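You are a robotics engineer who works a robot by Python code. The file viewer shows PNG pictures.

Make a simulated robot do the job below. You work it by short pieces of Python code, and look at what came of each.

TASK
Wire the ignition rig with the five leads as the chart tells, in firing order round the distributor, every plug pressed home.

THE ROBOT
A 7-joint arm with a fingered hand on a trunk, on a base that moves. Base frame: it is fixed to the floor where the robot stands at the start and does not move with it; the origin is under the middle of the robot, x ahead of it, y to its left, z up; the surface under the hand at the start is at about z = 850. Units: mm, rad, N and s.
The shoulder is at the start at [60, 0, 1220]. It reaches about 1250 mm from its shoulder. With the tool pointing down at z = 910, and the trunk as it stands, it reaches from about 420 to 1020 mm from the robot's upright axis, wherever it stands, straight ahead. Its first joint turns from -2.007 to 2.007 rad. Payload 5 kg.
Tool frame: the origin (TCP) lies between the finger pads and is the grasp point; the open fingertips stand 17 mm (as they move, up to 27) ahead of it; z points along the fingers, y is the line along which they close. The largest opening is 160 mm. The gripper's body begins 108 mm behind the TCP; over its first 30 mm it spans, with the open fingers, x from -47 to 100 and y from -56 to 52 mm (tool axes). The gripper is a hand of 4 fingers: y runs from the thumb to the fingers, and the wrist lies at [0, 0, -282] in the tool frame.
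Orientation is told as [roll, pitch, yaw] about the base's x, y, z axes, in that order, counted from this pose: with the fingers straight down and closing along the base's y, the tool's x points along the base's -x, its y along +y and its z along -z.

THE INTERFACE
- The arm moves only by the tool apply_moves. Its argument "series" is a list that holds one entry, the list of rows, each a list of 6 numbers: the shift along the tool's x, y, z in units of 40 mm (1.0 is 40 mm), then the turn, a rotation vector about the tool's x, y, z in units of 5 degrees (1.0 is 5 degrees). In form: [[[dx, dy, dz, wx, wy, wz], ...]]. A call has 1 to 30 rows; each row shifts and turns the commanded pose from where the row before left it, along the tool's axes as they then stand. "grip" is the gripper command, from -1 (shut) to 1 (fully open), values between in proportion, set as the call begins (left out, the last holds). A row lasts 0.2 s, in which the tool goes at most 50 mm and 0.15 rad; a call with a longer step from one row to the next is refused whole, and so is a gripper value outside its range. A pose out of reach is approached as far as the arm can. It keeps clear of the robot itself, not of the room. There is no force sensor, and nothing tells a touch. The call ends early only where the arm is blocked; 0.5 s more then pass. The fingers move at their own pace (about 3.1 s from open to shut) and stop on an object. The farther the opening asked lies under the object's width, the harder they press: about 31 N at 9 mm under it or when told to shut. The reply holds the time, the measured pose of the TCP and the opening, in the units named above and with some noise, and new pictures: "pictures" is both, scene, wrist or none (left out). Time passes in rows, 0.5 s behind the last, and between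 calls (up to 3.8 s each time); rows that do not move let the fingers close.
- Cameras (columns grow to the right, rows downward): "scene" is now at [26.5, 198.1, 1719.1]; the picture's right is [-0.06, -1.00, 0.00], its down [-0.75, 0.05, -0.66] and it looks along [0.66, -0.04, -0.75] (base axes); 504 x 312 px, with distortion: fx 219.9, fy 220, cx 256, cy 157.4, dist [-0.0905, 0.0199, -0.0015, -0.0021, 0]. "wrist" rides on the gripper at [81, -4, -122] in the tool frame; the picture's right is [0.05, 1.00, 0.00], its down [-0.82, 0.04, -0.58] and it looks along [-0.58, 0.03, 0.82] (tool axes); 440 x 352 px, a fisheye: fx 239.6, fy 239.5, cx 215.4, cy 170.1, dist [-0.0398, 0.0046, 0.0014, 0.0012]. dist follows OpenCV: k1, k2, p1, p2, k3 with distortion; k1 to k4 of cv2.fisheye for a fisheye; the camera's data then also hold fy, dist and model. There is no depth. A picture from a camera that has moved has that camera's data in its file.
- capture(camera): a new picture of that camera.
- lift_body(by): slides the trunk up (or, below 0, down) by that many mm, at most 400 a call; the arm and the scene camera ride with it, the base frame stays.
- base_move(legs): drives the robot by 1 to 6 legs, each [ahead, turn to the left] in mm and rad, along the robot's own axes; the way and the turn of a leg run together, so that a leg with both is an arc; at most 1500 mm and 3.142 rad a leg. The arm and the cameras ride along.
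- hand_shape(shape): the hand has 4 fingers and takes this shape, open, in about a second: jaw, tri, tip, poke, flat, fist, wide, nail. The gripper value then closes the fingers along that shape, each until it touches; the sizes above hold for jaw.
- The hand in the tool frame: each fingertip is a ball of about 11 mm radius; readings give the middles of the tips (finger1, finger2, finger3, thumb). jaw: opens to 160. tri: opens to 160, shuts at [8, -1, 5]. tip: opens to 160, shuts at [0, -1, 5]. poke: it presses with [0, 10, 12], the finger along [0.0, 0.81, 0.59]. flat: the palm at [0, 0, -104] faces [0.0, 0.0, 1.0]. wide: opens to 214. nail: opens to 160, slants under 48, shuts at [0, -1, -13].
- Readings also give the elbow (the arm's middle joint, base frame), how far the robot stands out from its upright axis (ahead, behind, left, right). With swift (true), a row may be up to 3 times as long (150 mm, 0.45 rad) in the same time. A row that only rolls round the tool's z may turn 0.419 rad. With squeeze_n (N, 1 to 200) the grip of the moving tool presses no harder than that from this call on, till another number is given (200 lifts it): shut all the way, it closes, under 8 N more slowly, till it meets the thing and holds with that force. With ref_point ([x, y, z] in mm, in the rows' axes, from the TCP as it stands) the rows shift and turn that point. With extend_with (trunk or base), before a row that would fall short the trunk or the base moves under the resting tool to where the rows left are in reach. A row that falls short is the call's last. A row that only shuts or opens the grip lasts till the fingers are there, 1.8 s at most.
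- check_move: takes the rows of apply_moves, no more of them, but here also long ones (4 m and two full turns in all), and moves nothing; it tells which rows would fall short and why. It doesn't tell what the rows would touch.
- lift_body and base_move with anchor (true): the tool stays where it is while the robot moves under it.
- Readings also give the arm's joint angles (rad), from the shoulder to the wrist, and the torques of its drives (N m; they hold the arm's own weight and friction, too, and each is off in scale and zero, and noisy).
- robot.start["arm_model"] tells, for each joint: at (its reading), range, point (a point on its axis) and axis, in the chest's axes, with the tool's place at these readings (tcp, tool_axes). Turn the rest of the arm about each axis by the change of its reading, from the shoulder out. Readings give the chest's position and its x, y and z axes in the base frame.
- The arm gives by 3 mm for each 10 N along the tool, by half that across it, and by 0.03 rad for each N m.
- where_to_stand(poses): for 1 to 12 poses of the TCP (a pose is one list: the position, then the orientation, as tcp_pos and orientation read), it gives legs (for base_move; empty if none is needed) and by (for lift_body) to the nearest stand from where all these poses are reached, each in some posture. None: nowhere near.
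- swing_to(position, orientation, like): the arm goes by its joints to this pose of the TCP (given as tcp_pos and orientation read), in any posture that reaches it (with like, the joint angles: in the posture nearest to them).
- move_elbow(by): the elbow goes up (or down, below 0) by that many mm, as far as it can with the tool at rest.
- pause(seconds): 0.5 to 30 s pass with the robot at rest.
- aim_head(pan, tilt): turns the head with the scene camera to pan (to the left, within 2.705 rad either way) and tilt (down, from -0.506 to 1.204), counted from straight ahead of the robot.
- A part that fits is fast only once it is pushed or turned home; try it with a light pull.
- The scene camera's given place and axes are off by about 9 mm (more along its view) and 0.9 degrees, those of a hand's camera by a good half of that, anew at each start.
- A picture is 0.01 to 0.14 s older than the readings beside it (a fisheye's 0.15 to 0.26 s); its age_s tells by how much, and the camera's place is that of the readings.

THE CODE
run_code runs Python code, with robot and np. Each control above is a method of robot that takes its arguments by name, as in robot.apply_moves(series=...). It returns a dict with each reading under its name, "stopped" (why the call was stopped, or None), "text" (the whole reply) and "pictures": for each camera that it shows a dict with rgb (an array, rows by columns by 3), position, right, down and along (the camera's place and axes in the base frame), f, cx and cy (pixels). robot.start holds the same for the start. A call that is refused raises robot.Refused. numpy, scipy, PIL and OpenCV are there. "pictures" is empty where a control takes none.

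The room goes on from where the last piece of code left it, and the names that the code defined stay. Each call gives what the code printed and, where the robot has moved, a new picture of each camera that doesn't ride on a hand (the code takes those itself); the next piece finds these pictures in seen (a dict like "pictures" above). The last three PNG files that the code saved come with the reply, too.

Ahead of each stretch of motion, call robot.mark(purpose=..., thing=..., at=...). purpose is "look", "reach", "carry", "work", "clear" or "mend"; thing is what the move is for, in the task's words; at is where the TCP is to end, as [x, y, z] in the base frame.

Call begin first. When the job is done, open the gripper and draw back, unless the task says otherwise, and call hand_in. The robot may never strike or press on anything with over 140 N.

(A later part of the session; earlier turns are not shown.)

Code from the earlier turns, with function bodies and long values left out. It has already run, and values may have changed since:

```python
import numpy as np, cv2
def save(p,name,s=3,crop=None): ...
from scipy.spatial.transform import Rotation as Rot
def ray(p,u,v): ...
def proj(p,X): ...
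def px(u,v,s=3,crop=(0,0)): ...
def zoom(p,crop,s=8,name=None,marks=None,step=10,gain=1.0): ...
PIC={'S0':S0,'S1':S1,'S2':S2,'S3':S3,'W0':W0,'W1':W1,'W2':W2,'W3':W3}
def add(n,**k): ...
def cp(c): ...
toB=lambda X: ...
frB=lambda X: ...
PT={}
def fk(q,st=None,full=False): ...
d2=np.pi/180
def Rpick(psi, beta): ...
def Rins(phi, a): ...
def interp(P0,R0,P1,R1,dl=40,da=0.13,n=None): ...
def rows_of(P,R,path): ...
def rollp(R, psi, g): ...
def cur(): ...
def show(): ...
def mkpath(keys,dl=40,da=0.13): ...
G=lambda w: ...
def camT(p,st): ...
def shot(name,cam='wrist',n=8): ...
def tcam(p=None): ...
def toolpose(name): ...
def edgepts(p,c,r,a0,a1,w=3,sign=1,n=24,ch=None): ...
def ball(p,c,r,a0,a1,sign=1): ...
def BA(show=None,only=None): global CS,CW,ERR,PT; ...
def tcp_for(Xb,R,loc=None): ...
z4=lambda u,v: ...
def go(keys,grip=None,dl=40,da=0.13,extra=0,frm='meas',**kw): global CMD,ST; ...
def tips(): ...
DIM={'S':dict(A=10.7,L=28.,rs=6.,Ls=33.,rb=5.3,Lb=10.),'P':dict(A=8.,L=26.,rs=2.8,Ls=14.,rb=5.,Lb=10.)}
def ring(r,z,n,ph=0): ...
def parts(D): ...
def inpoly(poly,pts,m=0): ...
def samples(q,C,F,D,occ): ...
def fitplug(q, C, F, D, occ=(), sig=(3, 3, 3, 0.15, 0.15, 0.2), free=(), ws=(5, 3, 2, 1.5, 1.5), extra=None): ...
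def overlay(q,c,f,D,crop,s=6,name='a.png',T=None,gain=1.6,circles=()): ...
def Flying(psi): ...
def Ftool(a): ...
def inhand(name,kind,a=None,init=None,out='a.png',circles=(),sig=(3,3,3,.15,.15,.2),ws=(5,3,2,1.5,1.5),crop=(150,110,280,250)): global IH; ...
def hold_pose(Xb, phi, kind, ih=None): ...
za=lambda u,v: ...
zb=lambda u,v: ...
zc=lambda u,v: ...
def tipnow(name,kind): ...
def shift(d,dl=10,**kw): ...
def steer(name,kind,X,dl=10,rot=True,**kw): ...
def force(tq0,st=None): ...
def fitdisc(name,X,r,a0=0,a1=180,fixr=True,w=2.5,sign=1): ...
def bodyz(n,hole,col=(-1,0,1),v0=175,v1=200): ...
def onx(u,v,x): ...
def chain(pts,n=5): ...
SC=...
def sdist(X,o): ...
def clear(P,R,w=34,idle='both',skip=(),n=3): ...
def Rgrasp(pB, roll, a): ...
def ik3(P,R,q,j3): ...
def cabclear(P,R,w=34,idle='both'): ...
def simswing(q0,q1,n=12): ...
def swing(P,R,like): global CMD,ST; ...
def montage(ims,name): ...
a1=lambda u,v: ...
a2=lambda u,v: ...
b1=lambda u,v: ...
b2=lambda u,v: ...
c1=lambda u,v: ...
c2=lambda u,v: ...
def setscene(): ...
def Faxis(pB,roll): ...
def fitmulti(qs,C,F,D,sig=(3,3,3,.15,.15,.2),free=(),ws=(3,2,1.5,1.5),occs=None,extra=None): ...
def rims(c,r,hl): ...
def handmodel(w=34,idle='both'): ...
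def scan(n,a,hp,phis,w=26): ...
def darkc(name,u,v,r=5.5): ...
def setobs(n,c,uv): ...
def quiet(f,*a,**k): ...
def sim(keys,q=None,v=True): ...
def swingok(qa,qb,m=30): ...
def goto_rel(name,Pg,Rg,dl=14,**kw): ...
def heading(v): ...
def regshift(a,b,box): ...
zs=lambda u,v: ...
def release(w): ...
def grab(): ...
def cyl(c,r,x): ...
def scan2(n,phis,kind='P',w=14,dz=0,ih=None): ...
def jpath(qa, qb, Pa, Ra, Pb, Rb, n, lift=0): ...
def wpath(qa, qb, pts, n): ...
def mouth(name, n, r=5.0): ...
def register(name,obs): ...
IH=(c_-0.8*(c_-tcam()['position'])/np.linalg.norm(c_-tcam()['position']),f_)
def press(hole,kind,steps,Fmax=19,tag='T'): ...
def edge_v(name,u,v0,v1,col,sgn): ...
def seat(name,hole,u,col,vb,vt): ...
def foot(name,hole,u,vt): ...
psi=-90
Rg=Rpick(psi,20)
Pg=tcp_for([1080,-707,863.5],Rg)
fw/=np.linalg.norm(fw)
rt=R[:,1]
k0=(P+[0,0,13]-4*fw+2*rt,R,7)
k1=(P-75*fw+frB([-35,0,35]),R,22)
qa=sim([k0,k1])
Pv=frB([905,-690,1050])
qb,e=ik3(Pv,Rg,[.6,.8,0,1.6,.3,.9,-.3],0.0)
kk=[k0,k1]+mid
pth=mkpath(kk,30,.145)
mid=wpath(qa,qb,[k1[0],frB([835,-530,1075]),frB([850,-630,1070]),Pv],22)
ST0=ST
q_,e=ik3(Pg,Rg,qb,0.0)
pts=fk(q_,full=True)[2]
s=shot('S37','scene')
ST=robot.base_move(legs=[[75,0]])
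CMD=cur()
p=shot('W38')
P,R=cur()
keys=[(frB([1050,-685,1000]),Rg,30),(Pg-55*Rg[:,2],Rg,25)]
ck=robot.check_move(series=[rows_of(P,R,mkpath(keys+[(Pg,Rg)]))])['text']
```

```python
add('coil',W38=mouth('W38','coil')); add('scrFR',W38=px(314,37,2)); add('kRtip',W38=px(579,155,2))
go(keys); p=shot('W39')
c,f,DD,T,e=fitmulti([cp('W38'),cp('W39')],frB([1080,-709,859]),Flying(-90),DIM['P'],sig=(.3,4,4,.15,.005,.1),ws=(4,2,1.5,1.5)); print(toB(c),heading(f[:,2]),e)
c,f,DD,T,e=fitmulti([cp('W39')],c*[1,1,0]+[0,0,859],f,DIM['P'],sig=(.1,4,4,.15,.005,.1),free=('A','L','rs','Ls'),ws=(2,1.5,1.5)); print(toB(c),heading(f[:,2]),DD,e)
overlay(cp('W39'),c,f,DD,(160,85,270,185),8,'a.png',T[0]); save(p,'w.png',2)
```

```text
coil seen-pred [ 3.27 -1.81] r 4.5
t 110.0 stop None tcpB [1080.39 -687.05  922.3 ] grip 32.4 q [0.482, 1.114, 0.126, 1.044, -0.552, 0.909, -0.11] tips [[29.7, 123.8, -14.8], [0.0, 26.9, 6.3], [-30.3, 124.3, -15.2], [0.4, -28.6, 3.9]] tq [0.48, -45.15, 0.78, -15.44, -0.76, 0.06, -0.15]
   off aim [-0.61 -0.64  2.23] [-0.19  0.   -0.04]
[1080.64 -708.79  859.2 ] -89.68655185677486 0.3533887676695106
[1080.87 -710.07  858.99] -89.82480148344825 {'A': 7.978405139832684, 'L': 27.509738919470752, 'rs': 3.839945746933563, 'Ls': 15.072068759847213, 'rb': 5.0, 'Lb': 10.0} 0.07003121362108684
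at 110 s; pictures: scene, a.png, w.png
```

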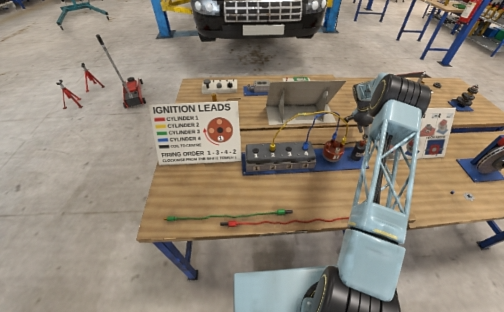

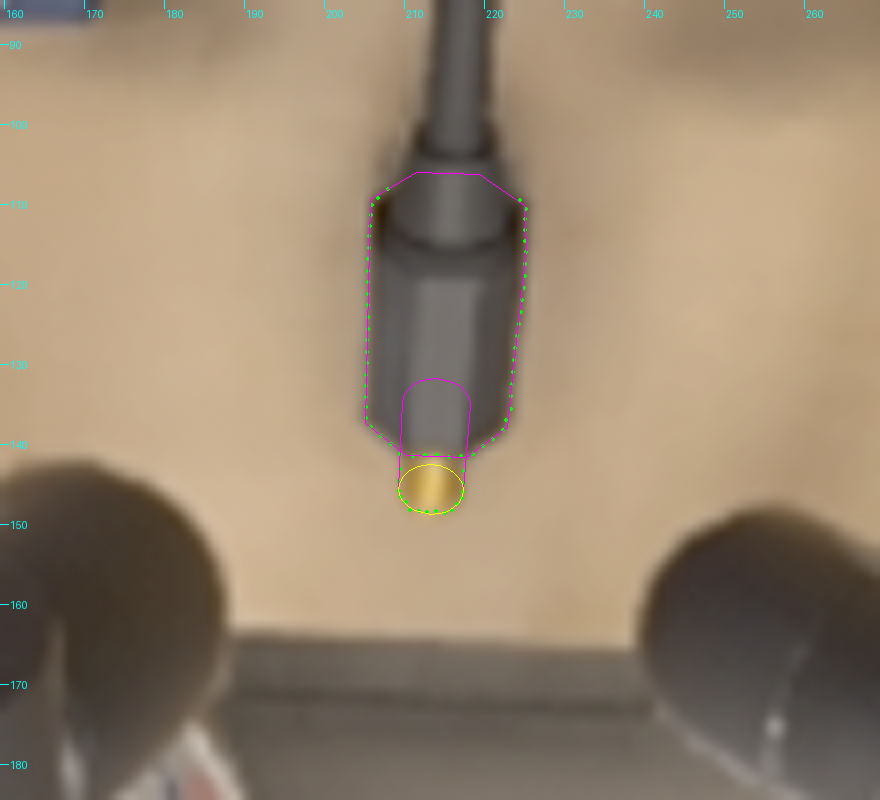

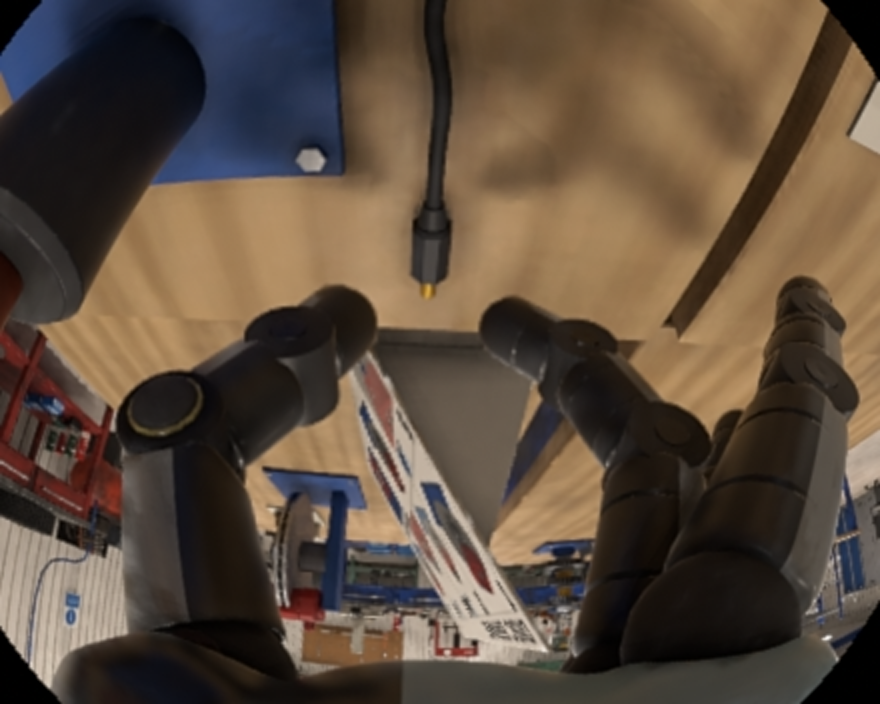

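```python
DIM['Pk']=dict(A=8.0,L=27.5,rs=3.8,Ls=15.,rb=5.,Lb=10.)
cK=c; psi=heading(f[:,2]); Rg=rollp(Rpick(psi,17),psi,2); Rg=Rpick(psi,17)@(Rpick(psi,17).T@Rg).T; print(Rg[2,1])
Pg=tcp_for(toB(c-3*f[:,2])*[1,1,0]+[0,0,861.8],Rg); TQ0=ST['joint torques']
goto_rel('W39',Pg,Rg,grip=G(27)); tips(); print(force(TQ0))
grab(); tips()
p=shot('W40'); Pm,Rm=toolpose('W40'); init=(Rm.T@(cK-Pm)*[1,0,1]+[0,-1.3,0],Ftool(73)); print(init[0])
inhand('W40','Pk',init=init,out='a.png',sig=(.5,1,.5,.05,.05,.2))
```

```text
-0.034899496702500976
t 111.2 stop None tcpB [1081.93 -704.09  870.2 ] grip 27.4 q [0.51, 1.237, 0.15, 0.894, -0.517, 0.97, -0.19] tips [[29.7, 124.8, -15.1], [0.4, 21.7, 4.7], [-30.3, 122.1, -11.4], [0.3, -25.7, 4.2]] tq [1.68, -41.91, 0.67, -12.97, -0.54, 0.54, -0.09]
   off aim [-0.58  0.94  4.96] [-0.16  0.07 -0.02]
tipsB [[1206.8, -671.0, 871.6], [1103.5, -705.0, 864.8], [1204.7, -729.5, 885.6], [1056.1, -705.1, 867.0]]
[ 1.82 -0.19  3.24]
t 111.9 stop None tcpB [1081.41 -704.51  869.5 ] grip 17.7 q [0.511, 1.236, 0.148, 0.897, -0.518, 0.965, -0.188] tips [[29.7, 124.8, -15.1], [0.0, 18.3, 6.5], [-30.3, 122.1, -11.4], [-0.5, -19.4, 4.0]] tq [0.46, -40.04, 1.23, -11.58, -0.35, 0.78, -0.17]
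   off aim [-1.1   0.52  4.26] [-0.37 -0.04  0.04]
t 112.7 stop None tcpB [1079.84 -705.56  868.5 ] grip 14.5 q [0.51, 1.239, 0.148, 0.892, -0.518, 0.974, -0.19] tips [[29.6, 114.3, -7.5], [0.2, 13.5, 3.7], [-29.7, 113.1, -5.0], [1.0, -15.8, 2.6]] tq [-0.34, -42.12, 1.77, -13.44, -0.18, -0.34, -0.02]
   off aim [-2.66 -0.53  3.26] [ 0.11 -0.09  0.09]
tipsB [[1194.0, -675.2, 862.5], [1093.2, -706.5, 864.4], [1193.4, -732.6, 877.6], [1063.9, -705.4, 866.3]]
[-1.38 -1.3  10.95]
in hand: centre [-0.87 -0.32 10.83] a 72.1 side 0.5 pinch in plug [ 5.13 -0.2  -2.57] tip [-28.23  -0.08  19.67] res 0.14 | tipB [1079.72 -738.3   858.64] axisB [ 0.01 -1.   -0.01]
at 113 s; pictures: scene, a.png
```

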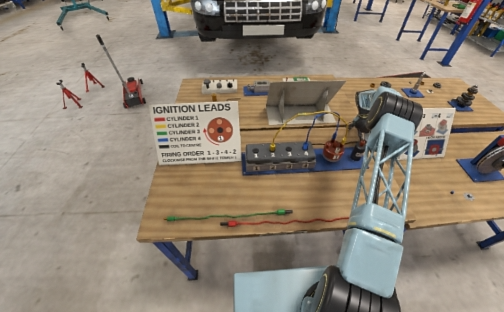

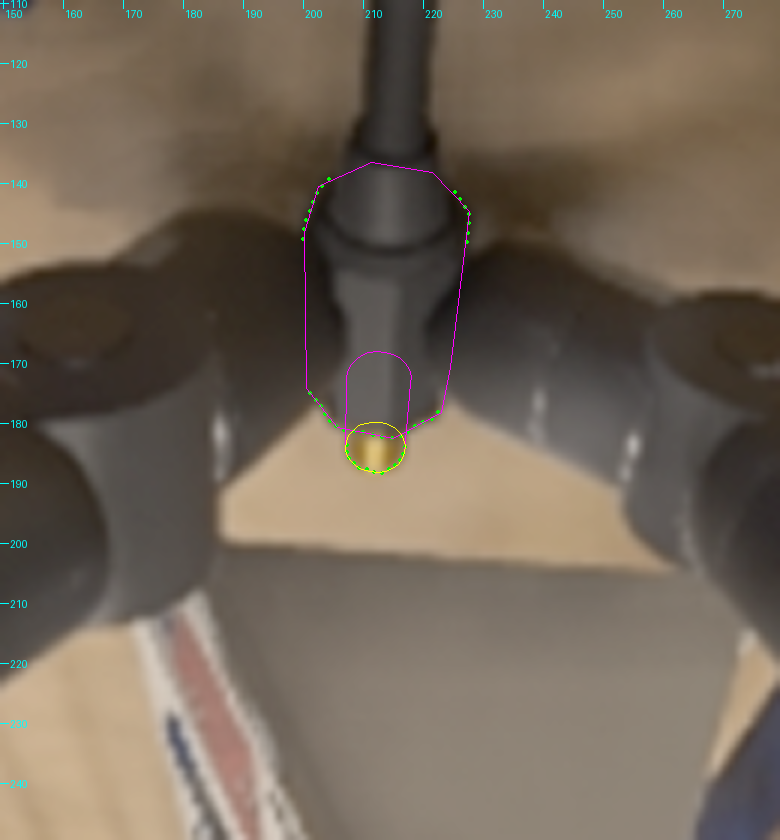

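```python
robot.mark(purpose='carry',thing='black lead, coil end to coil',at=[float(v) for v in PT['coil']+[0,0,45]])
shift([0,0,40],dl=10)
p=shot('W41'); inhand('W41','Pk',init=IH,out='a.png',sig=(1,1,1,.05,.05,.2)); save(p,'w.png',2)
```

```text
t 114.0 stop None tcpB [1079.55 -704.99  905.4 ] grip 0.1 q [0.522, 1.19, 0.171, 0.915, -0.531, 1.004, -0.194] tips [[29.9, 124.8, -14.2], [-1.2, 9.4, 7.4], [-29.6, 123.2, -13.1], [0.5, -11.0, 4.0]] tq [-0.78, -45.28, 1.81, -17.17, -0.5, 0.17, -0.21]
   off aim [-2.96  0.04  0.16] [ 0.04 -0.05 -0.13]
in hand: centre [-2.98  0.17 10.78] a 64.1 side -6.2 pinch in plug [ 3.59  1.97 -4.96] tip [-28.69  -2.92  23.28] res 0.14 | tipB [1076.46 -739.08  891.44] axisB [-0.11 -0.98 -0.15]
at 114 s; pictures: scene, a.png, w.png
```

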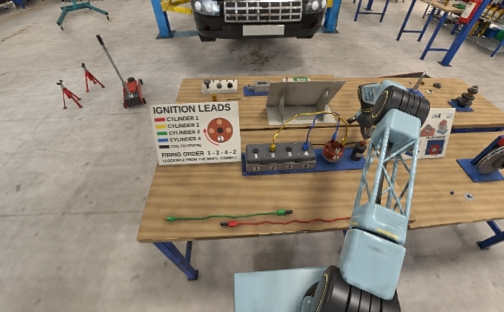

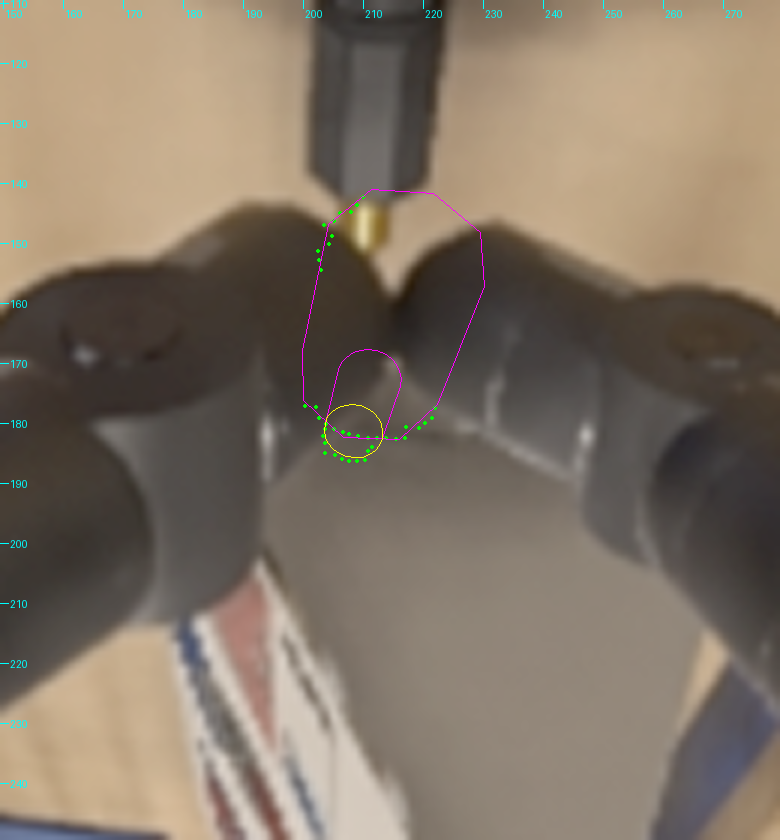

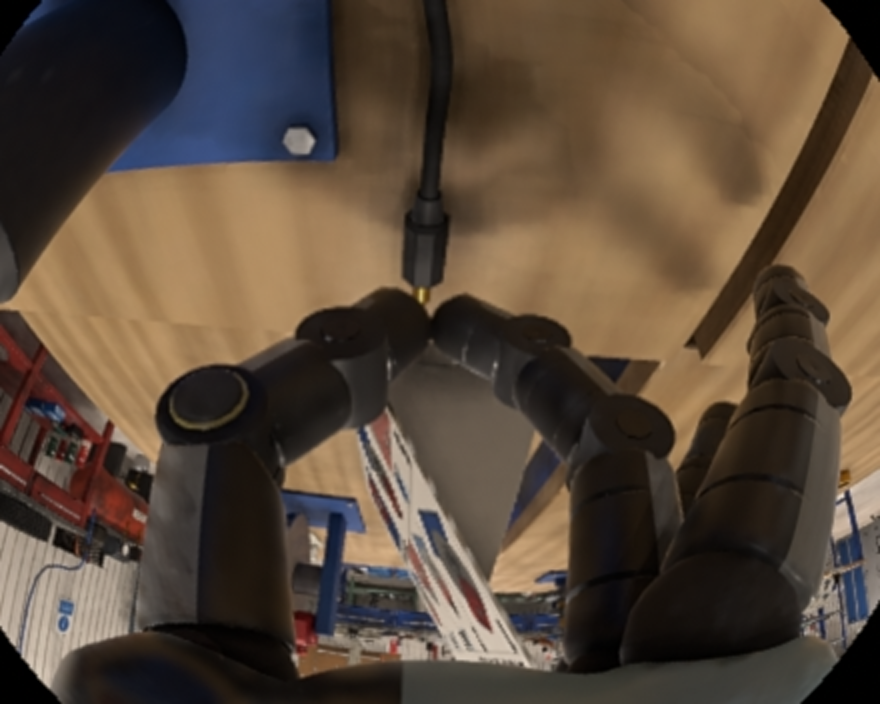

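```python
robot.mark(purpose='mend',thing='black lead, coil end',at=[float(v) for v in Pg])
c,f,DD,T,e=fitmulti([cp('W41')],cK,Flying(-90),DIM['Pk'],sig=(.1,4,4,.15,.005,.1),ws=(4,2,1.5,1.5)); print(toB(c),heading(f[:,2]),e); cK=c; psi=heading(f[:,2])
ST=robot.hand_shape(shape='nail'); show()
Rg=Rpick(psi,4); go([(frB([*toB(cK-3*f[:,2])[:2],890]),Rg)],grip=G(27),extra=3)
if ST['grip_width']>30: go([],extra=1,frm='cmd')
tips(); p=shot('W42'); save(p,'w.png',3)
```

```text
[1080.95 -711.95  859.  ] -92.26135800697195 0.10198152107917983
t 114.9 stop None tcpB [1079.64 -705.03  905.5 ] grip 160.0 q [0.522, 1.192, 0.171, 0.913, -0.531, 1.005, -0.194] tips [[30.7, 124.2, -15.3], [-0.9, 86.3, 8.5], [-29.6, 123.2, -13.1], [-0.1, -83.9, 7.9]] tq [-0.39, -46.55, 1.39, -16.97, -0.52, 0.11, -0.13]
t 116.4 stop None tcpB [1083.24 -708.73  889.8 ] grip 91.9 q [0.623, 1.283, 0.302, 0.745, -0.387, 1.126, -0.337] tips [[30.9, 125.5, -15.0], [0.3, 49.5, 6.1], [-29.9, 122.0, -12.7], [-0.6, -63.4, 4.5]] tq [-0.1, -47.34, 2.66, -16.34, -0.19, 0.17, -0.2]
   off aim [ 2.17  0.22 -0.2 ] [ 0.06  0.33 -0.02]
t 117.3 stop None tcpB [1083.28 -708.64  889.9 ] grip 43.0 q [0.623, 1.283, 0.302, 0.745, -0.387, 1.126, -0.337] tips [[30.9, 125.5, -15.0], [-0.1, 24.9, -12.0], [-29.9, 122.0, -12.7], [0.5, -37.2, -10.7]] tq [-0.27, -46.5, 2.87, -17.06, -0.21, 0.23, -0.07]
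   off aim [ 2.21  0.31 -0.1 ] [ 0.06  0.33 -0.02]
tipsB [[1209.9, -681.8, 902.8], [1108.2, -709.0, 901.9], [1204.1, -742.4, 904.4], [1046.2, -706.0, 900.6]]
at 118 s; pictures: scene, w.png
```

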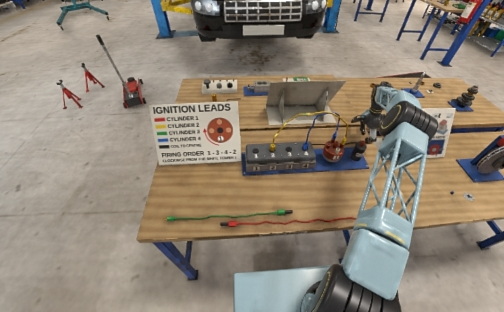

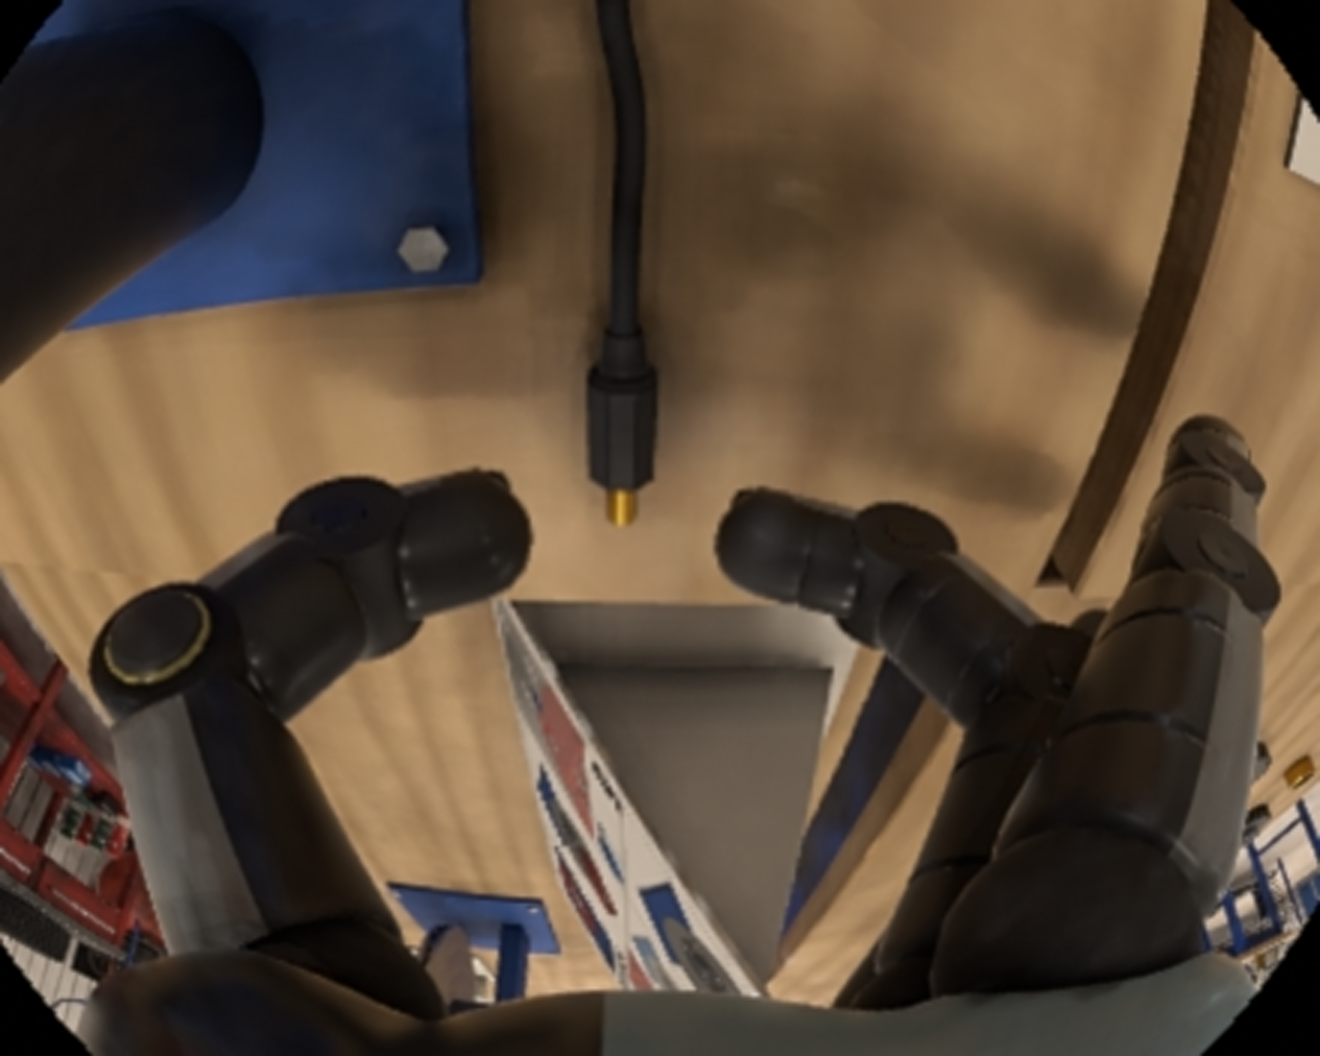

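```python
c,f,DD,T,e=fitmulti([cp('W42')],cK,Flying(psi),DIM['Pk'],sig=(.1,4,4,.15,.005,.1),ws=(4,2,1.5,1.5)); print(toB(c),heading(f[:,2]),e); cK=c; psi=heading(f[:,2])
NP=np.array([0,-3.5,-12.]); Rg=Rpick(psi,2); Pg=tcp_for(toB(cK-2*f[:,2])*[1,1,0]+[0,0,870],Rg,NP)
goto_rel('W42',Pg,Rg); tips(); TQ0=ST['joint torques']
p=shot('W43'); zoom(p,(130,130,300,240),7,'a.png',gain=1.8)
```

```text
[1077.35 -708.11  859.  ] -90.68717907100338 0.11531085172028464
t 118.7 stop None tcpB [1079.88 -707.44  858.8 ] grip 27.7 q [0.632, 1.326, 0.314, 0.728, -0.377, 1.107, -0.377] tips [[30.9, 125.5, -15.0], [0.1, 23.4, -11.8], [-29.7, 121.8, -12.4], [0.1, -26.9, -14.2]] tq [0.47, -47.73, 3.48, -15.69, -0.08, 0.16, -0.08]
   off aim [ 0.69 -0.48  0.44] [ 0.08  0.07 -0.2 ]
tipsB [[1205.7, -677.4, 872.7], [1103.3, -707.1, 870.6], [1201.3, -738.0, 872.5], [1053.0, -706.5, 873.0]]
at 119 s; pictures: scene, a.png
```

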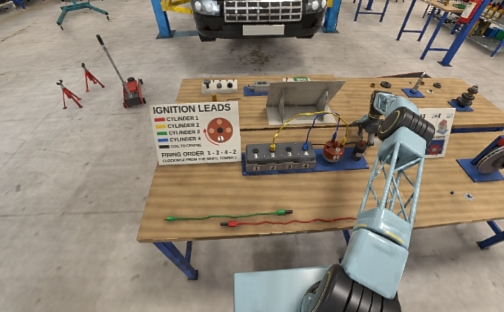

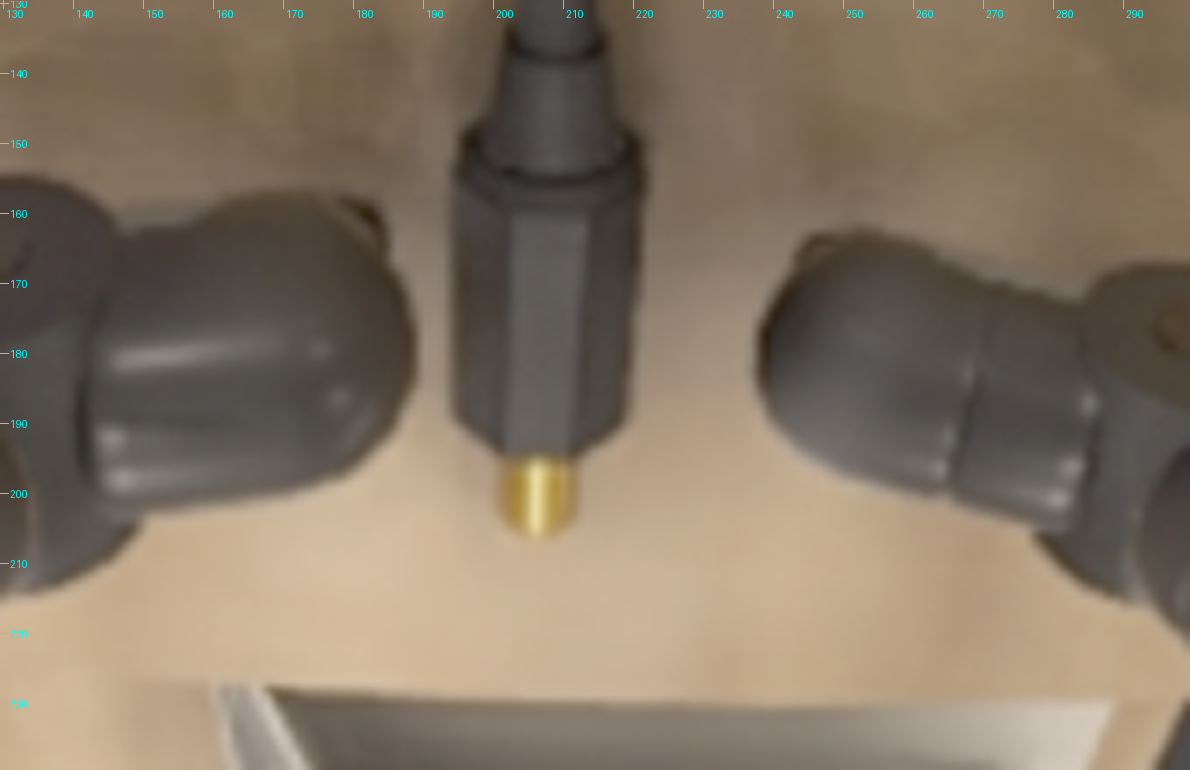

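```python
P,R=CMD; shift(-3.3*R[:,1]+[0,0,-10],dl=5); tips(); print(force(TQ0))
p=shot('W44'); zoom(p,(130,130,300,240),5,'b.png',gain=1.8)
go([],grip=-1,extra=1,frm='cmd',squeeze_n=5); go([],extra=1,frm='cmd'); tips()
p=shot('W45'); zoom(p,(130,130,300,240),7,'a.png',gain=1.8)
```

```text
t 119.5 stop None tcpB [1076.85 -707.83  848.2 ] grip 27.7 q [0.635, 1.328, 0.311, 0.745, -0.379, 1.087, -0.374] tips [[30.9, 125.5, -15.0], [0.1, 23.4, -11.8], [-29.7, 121.8, -12.4], [0.1, -26.9, -14.2]] tq [-0.35, -46.59, 3.22, -14.94, -0.22, 0.29, -0.16]
   off aim [ 0.96 -0.92 -0.15] [ 0.02  0.07 -0.2 ]
tipsB [[1202.7, -677.8, 862.2], [1100.2, -707.5, 860.0], [1198.3, -738.4, 862.0], [1049.9, -706.9, 862.3]]
[ 0.31 -0.29  1.16]
t 120.2 stop None tcpB [1076.53 -707.8   848.  ] grip 17.0 q [0.635, 1.328, 0.311, 0.745, -0.379, 1.087, -0.374] tips [[30.9, 125.5, -15.0], [-0.2, 16.8, -12.0], [-29.6, 124.9, -15.1], [-0.1, -22.0, -14.0]] tq [-0.38, -45.85, 2.99, -15.47, -0.09, 0.18, -0.14]
   off aim [ 0.65 -0.89 -0.35] [ 0.08  0.07 -0.2 ]
t 120.9 stop None tcpB [1077.38 -707.63  848.5 ] grip 12.6 q [0.637, 1.325, 0.312, 0.75, -0.377, 1.08, -0.374] tips [[29.5, 118.7, -10.1], [0.4, 15.0, -11.5], [-29.4, 116.9, -7.7], [-0.3, -21.8, -13.2]] tq [-0.01, -45.31, 2.7, -13.19, -0.33, 0.83, -0.1]
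   off aim [ 1.49 -0.72  0.15] [-0.26  0.13 -0.09]
tipsB [[1196.4, -679.3, 858.3], [1092.3, -707.0, 860.1], [1193.8, -738.2, 858.1], [1055.5, -707.1, 861.5]]
at 121 s; pictures: scene, b.png, a.png
```

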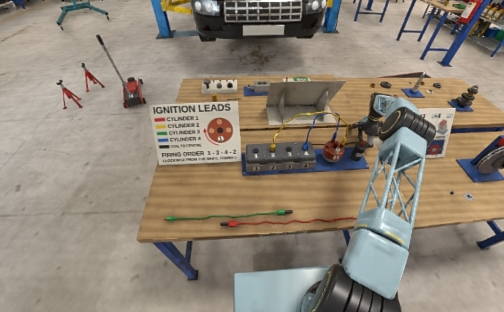

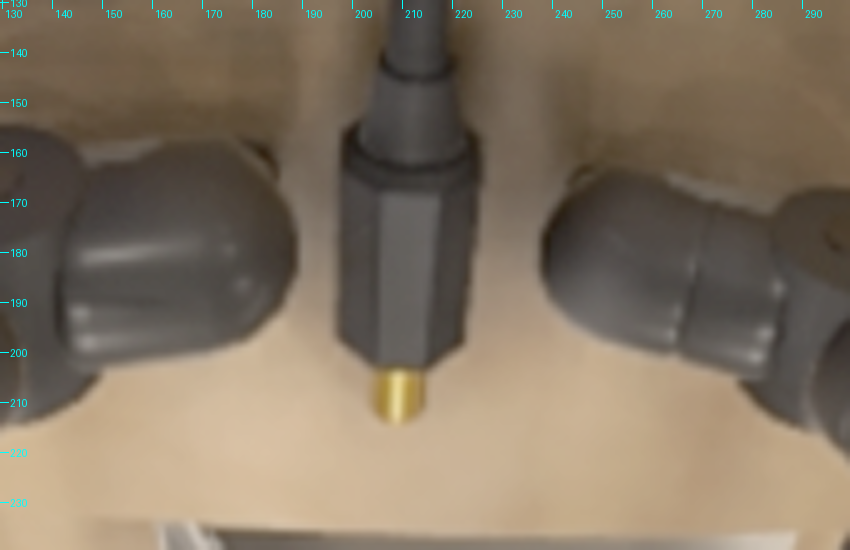

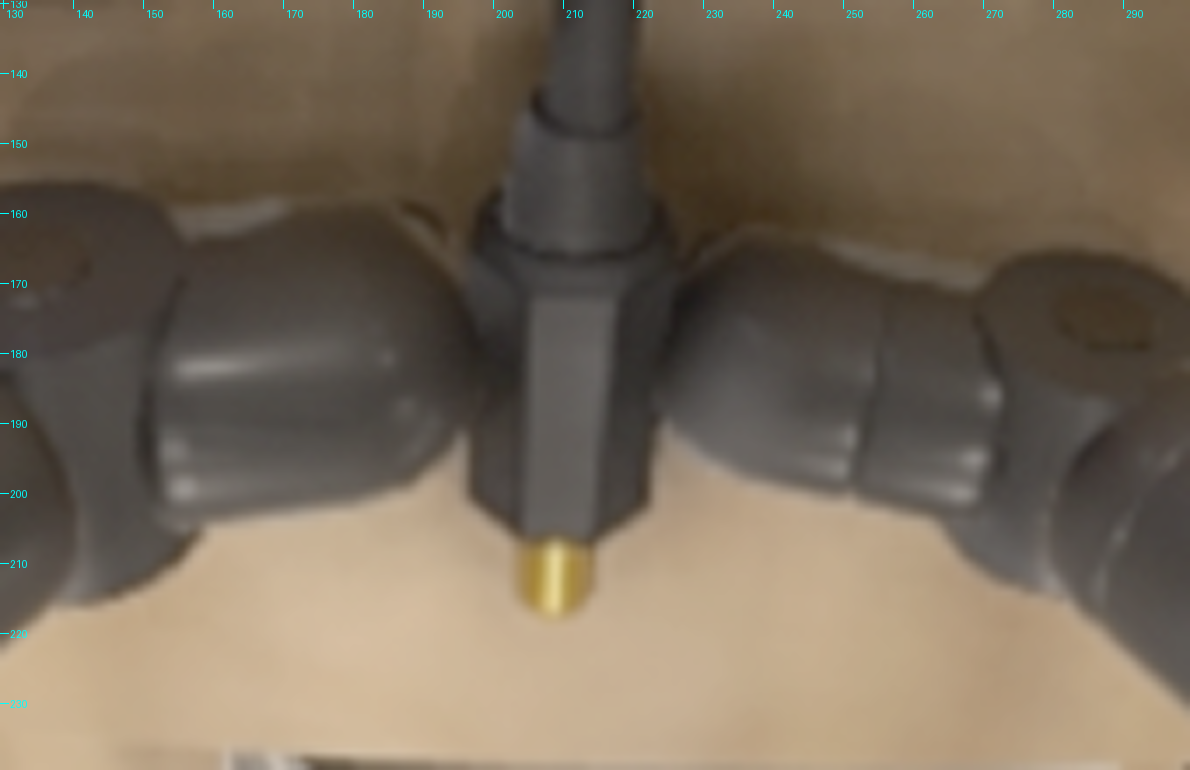

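```python
robot.mark(purpose='carry',thing='black lead, coil end to coil',at=[float(v) for v in PT['coil']+[0,0,45]])
shift([0,0,16],dl=8,squeeze_n=12)
shift([0,0,32],dl=8,squeeze_n=200,grip=-1)
p=shot('W46'); zoom(p,(130,130,300,240),7,'b.png',gain=1.8); save(p,'w.png',2)
def inhand(name,kind,a=None,init=None,out='a.png',circles=(),sig=(3,3,3,.15,.15,.2),ws=(5,3,2,1.5,1.5),crop=(150,110,280,250),zt=None):
    global IH
    q=tcam(); q['rgb']=PIC[name]['rgb']; D=DIM[kind]; pin=np.array([0,-1,zt if zt else 5.2])
    C,F=init
    h=D['A']-1.7; occ=[]
    for y,r_ in [(C[1]+h+10.7,10.7),(C[1]-h-12.7,12.7)]:
        u=proj(q,[0,y,pin[2]-.5])[0]; occ.append(np.array([u[0],u[1],r_*240/np.linalg.norm(pin-q['position'])+2.5]))
    c,f,DD,T,e=fitplug(q,C,F,D,occ,sig=sig,ws=ws); IH=(c,f)
    tip=c+f[:,2]*(D['L']/2+D['Ls']); P,R=toolpose(name)
    print('in hand: centre',c,'a',round(np.degrees(np.arctan2(-f[0,2],f[2,2])),1),'side',round(np.degrees(np.arcsin(f[1,2])),1),'pinch in plug',f.T@(pin-c),'tip',tip,'res',round(e,2),'| tipB',toB(P+R@tip),'axisB',toB(R@f[:,2]))
    overlay(cp(name),P+R@c,R@f,D,crop,6,out,T,circles=circles); return c,f,tip
inhand('W46','Pk',init=(np.array([-2,-1.5,-12.]),Ftool(88)),zt=-12.5,sig=(2,2,1.5,.1,.05,.2))
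```

```text
t 121.8 stop None tcpB [1078.27 -707.59  865.1 ] grip 11.6 q [0.637, 1.304, 0.311, 0.759, -0.374, 1.094, -0.374] tips [[29.3, 103.5, 0.7], [-0.2, 13.4, -12.1], [-29.8, 97.3, 2.7], [0.4, -20.2, -14.6]] tq [-0.37, -46.62, 3.73, -15.47, -0.06, 0.18, -0.23]
   off aim [ 2.39 -0.68  0.75] [-0.21 -0.04 -0.14]
t 123.1 stop None tcpB [1075.93 -706.21  895.9 ] grip 9.9 q [0.639, 1.262, 0.311, 0.777, -0.367, 1.121, -0.375] tips [[30.4, 95.0, 3.4], [-0.2, 13.4, -12.1], [-30.2, 94.5, 3.3], [0.3, -19.1, -15.2]] tq [-0.27, -45.5, 3.37, -16.01, -0.1, 0.28, -0.05]
   off aim [ 0.05  0.7  -0.45] [-0.1  -0.04 -0.26]
in hand: centre [ -2.4   -0.95 -10.26] a 89.4 side -0.5 pinch in plug [ 2.21  0.05 -2.42] tip [-31.15  -1.2   -9.95] res 0.11 | tipB [1075.06 -737.21  907.21] axisB [-0.02 -1.    0.03]
at 124 s; pictures: scene, b.png, w.png, a.png
```

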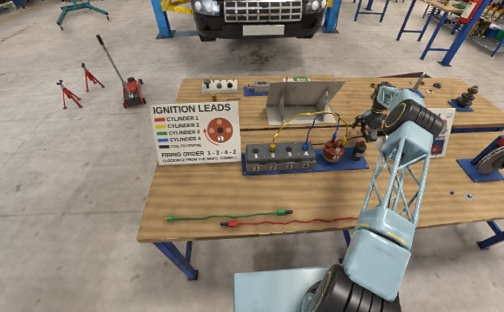

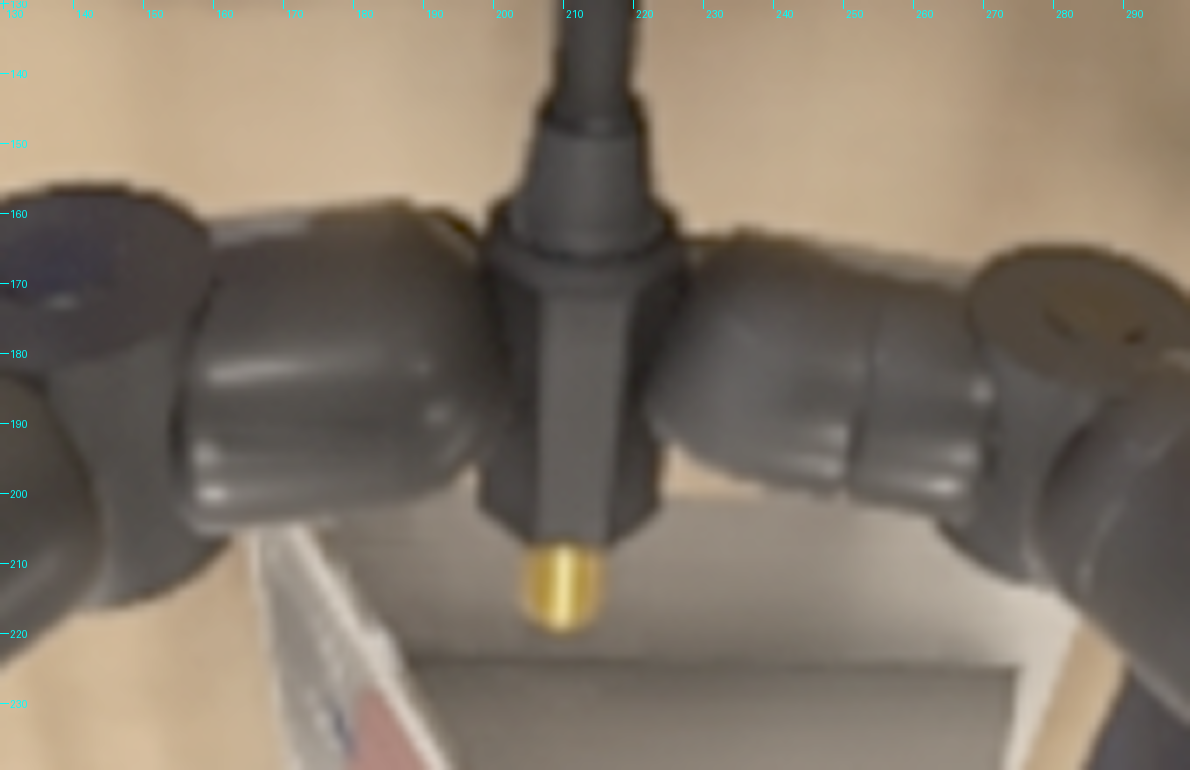

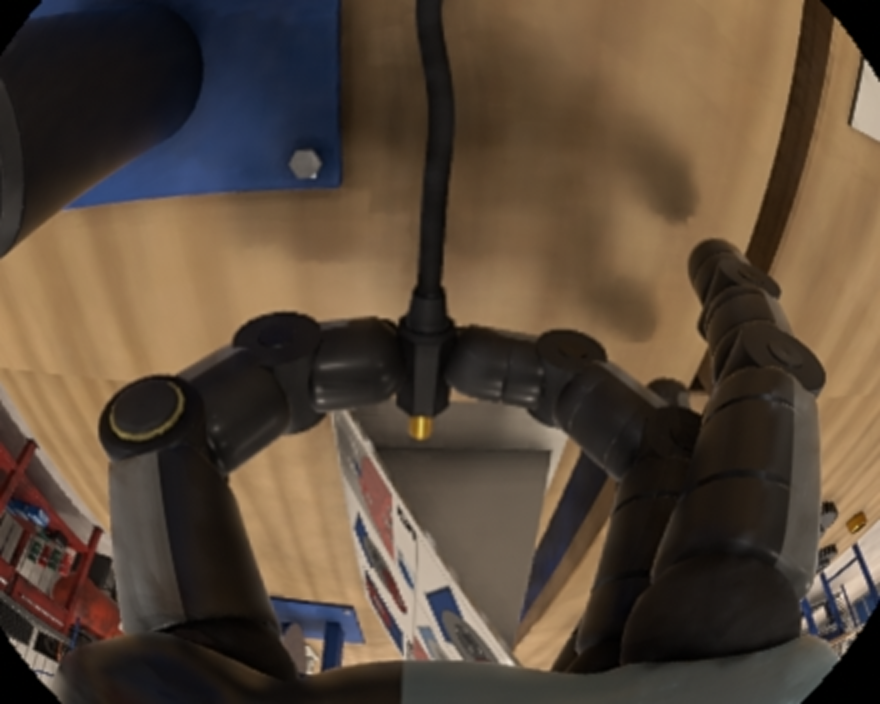

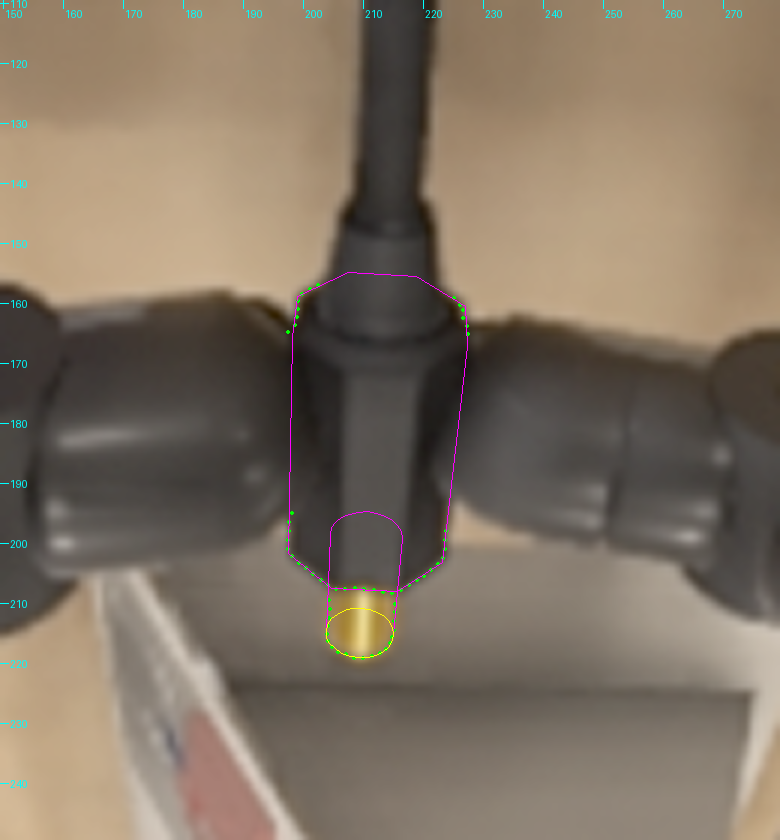

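```python
def rotB(axis,deg): return Rot.from_rotvec(frB(axis)*deg*d2).as_matrix()
P,R=cur()
R1=rotB([0,1,0],-15)@R; R2=rotB([0,1,0],-30)@R; print(toB(R2[:,2]))
keys=[(frB([1075,-715,1060]),R1,30),(frB([1050,-745,1275]),R2,35)]
sim(keys); ck=robot.check_move(series=[rows_of(P,R,mkpath(keys))])['text']; print(ck)
print(min(clear(p_,r_,40,'shut',n=1)[0] for p_,r_ in mkpath(keys)))
assert ck.startswith('every')
go(keys)
s=shot('S47','scene'); zoom(s,(260,20,440,190),6,'s.png',gain=1.3); p=shot('W47'); save(p,'w.png',2)
```

```text
[ 0.5  -0.04 -0.86]
[1075. -715. 1060.] [ 0.78  0.96  0.42  1.08 -0.29  0.91 -0.41] 0.0 elbow [ 600. -523. 1474.]
[1050. -745. 1275.] [ 0.98  0.74  0.58  1.13 -0.15  0.89 -0.53] 0.0 elbow [ 502. -518. 1567.]
every row is in reach
fingertips at the last pose, as now bent (base frame): [[1331.0, -188.0, 1319.0], [1270.0, -246.0, 1293.0], [1354.0, -244.0, 1321.0], [1243.0, -258.0, 1279.0]]
(27.0, 'f3', 'poster4')
t 126.6 stop None tcpB [1050.92 -744.96 1275.2 ] grip 9.9 q [0.979, 0.738, 0.585, 1.119, -0.154, 0.906, -0.529] tips [[30.4, 95.0, 3.4], [-0.2, 13.4, -12.1], [-30.2, 94.5, 3.3], [-0.4, -18.0, -14.6]] tq [0.75, -37.91, 5.21, -17.98, 0.29, -0.69, -0.2]
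   off aim [0.92 0.04 0.2 ] [0.22 0.04 0.21]
at 131 s; pictures: scene, s.png, w.png
```

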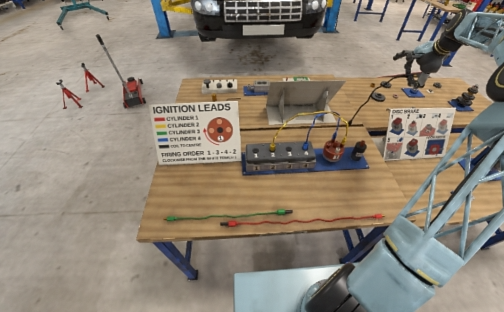

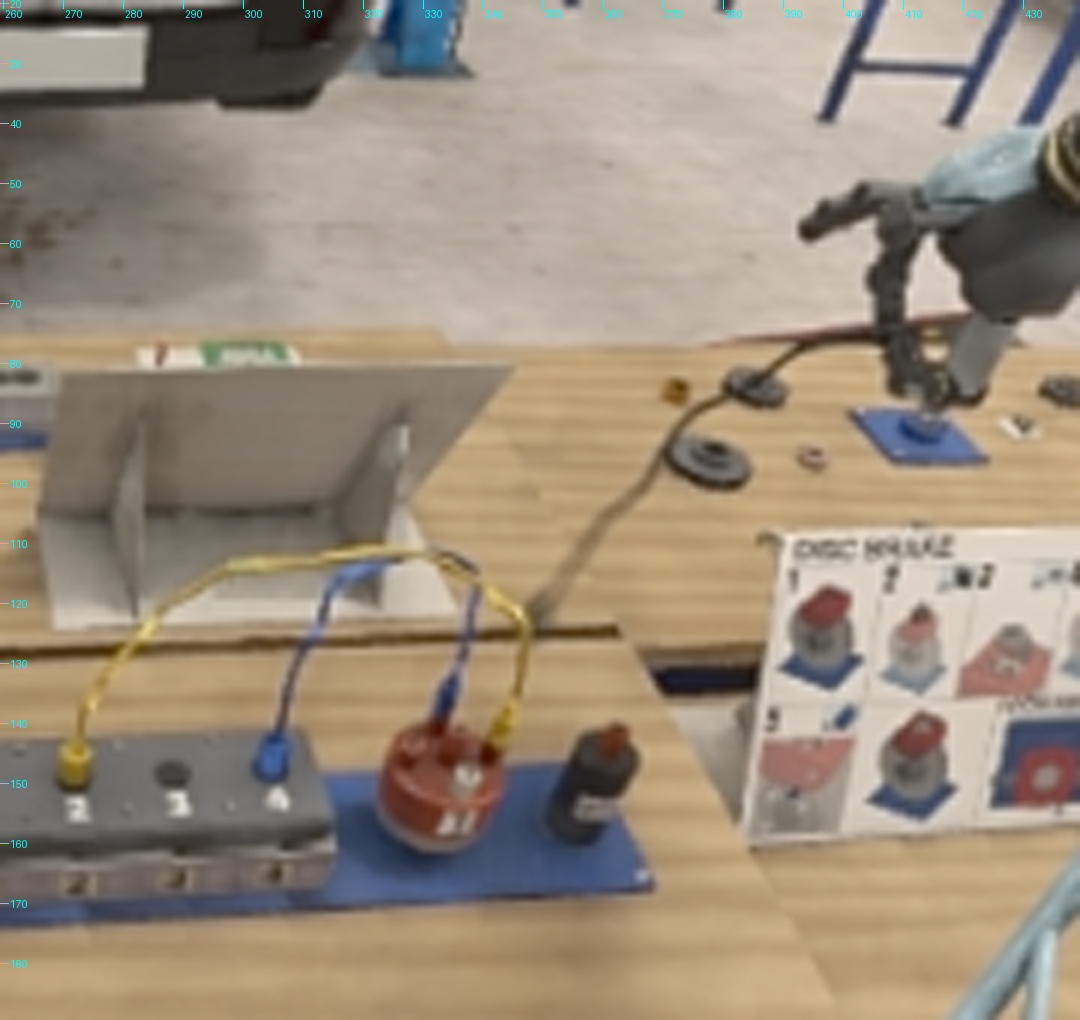

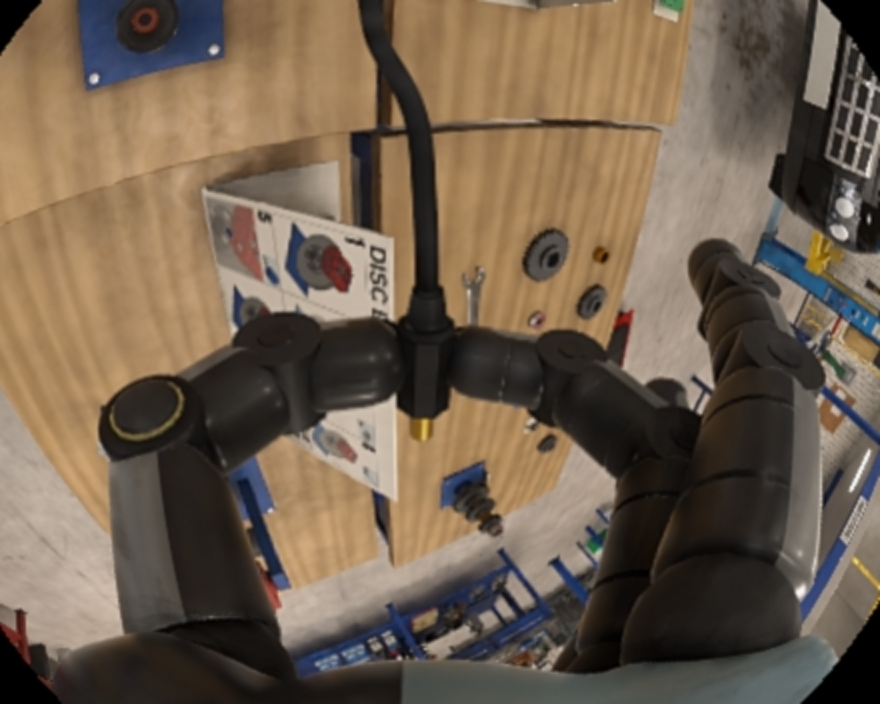

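```python
S=cp('S47'); o,d=ray(S,*px(540,615,6,(260,20))); oB,dB=toB(o),toB(d); print('free end',oB+dB*(1045-oB[0])/dB[0])
P,R=cur()
Ph,Rh=hold_pose(toB(PT['coil'])+[0,0,22],58,'Pk'); print(toB(Ph))
keys=[(frB([940,-770,1290]),rotB([0,0,1],10)@rotB([0,1,0],-15)@Rpick(-90,0),30),(frB([800,-740,1240]),Rins(105,25),30),(frB([830,-700,1100]),Rins(75,75),25),(Ph,Rh,20)]
sim(keys); ck=robot.check_move(series=[rows_of(P,R,[k[:2] for k in keys])])['text']; print(ck)
print(min(clear(p_,r_,40,'shut',n=1)[0] for p_,r_ in mkpath(keys)))
P_,R_=hold_pose(toB(PT['coil'])+[0,0,-15],58,'Pk'); print(clear(P_-17*R_[:,2],R_,40,skip=('coilT',)))
```

```text
free end [1045.   -562.28 1034.82]
[ 976.31 -614.29 1027.33]
[ 940. -770. 1290.] [ 1.05  0.73  0.59  1.04 -0.2   1.28 -0.75] 0.0 elbow [ 481. -529. 1569.]
[ 800. -740. 1240.] [ 1.13  0.81  0.6   1.04 -0.15  1.74 -0.89] 0.0 elbow [ 467. -572. 1536.]
[ 830. -700. 1100.] [ 1.3   1.22  0.68  1.04  0.43  1.77 -0.57] 0.0 elbow [ 438. -686. 1357.]
[ 976. -614. 1027.] [ 1.24  1.39  0.78  1.17  0.69  1.38 -0.63] 0.0 elbow [ 471. -691. 1277.]
every row is in reach
fingertips at the last pose, as now bent (base frame): [[1238.0, -168.0, 1058.0], [1156.0, -175.0, 1027.0], [1238.0, -168.0, 998.0], [1123.0, -172.0, 1027.0]]
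(44.4, 'th', 'coilT')
[(24.9, 'thtip', 'coil'), (25.5, 'th', 'coil'), (27.0, 'f2tip', 'coil')]
at 136 s; pictures: scene
```

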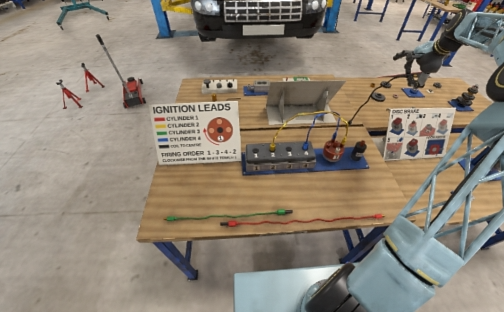

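```python
R3=Rins(75,72); z3=toB(R3[:,2]); R3=rotB(z3,-22)@R3; print('plug top leans to',heading(R3[:,0]),R3[2,0])
keys=[keys[0],(frB([820,-740,1240]),Rins(115,22),30),(frB([870,-690,1100]),R3,25)]
sim(keys); ck=robot.check_move(series=[rows_of(P,R,[k[:2] for k in keys])])['text']; print(ck)
assert ck.startswith('every') and 90<heading(R3[:,0])<170
go(keys,da=.11)
s=shot('S48','scene'); zoom(s,(280,70,440,230),6,'s.png',gain=1.3); p=shot('W48'); save(p,'w.png',2)
```

```text
plug top leans to 127.58965381708585 0.8818042466894012
[ 940. -770. 1290.] [ 1.05  0.73  0.59  1.04 -0.2   1.28 -0.75] 0.0 elbow [ 481. -529. 1569.]
[ 820. -740. 1240.] [ 1.08  0.83  0.6   0.99 -0.24  1.76 -1.02] 0.0 elbow [ 489. -566. 1528.]
[ 870. -690. 1100.] [ 1.26  1.26  0.77  0.99  0.35  1.72 -0.88] 0.0 elbow [ 456. -683. 1344.]
every row is in reach
fingertips at the last pose, as now bent (base frame): [[1150.0, -237.0, 1159.0], [1092.0, -281.0, 1108.0], [1174.0, -250.0, 1105.0], [1063.0, -292.0, 1097.0]]
t 143.9 stop None tcpB [ 871.48 -691.92 1100.4 ] grip 9.9 q [1.26, 1.262, 0.768, 0.972, 0.342, 1.73, -0.883] tips [[30.4, 95.0, 3.4], [0.0, 14.2, -14.1], [-29.6, 93.9, 4.8], [-0.3, -18.9, -13.9]] tq [0.51, -44.04, 9.03, -10.92, 1.72, 1.13, -0.17]
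   off aim [ 1.48 -1.92  0.4 ] [ 0.01 -0.11 -0.41]
at 149 s; pictures: scene, s.png, w.png
```

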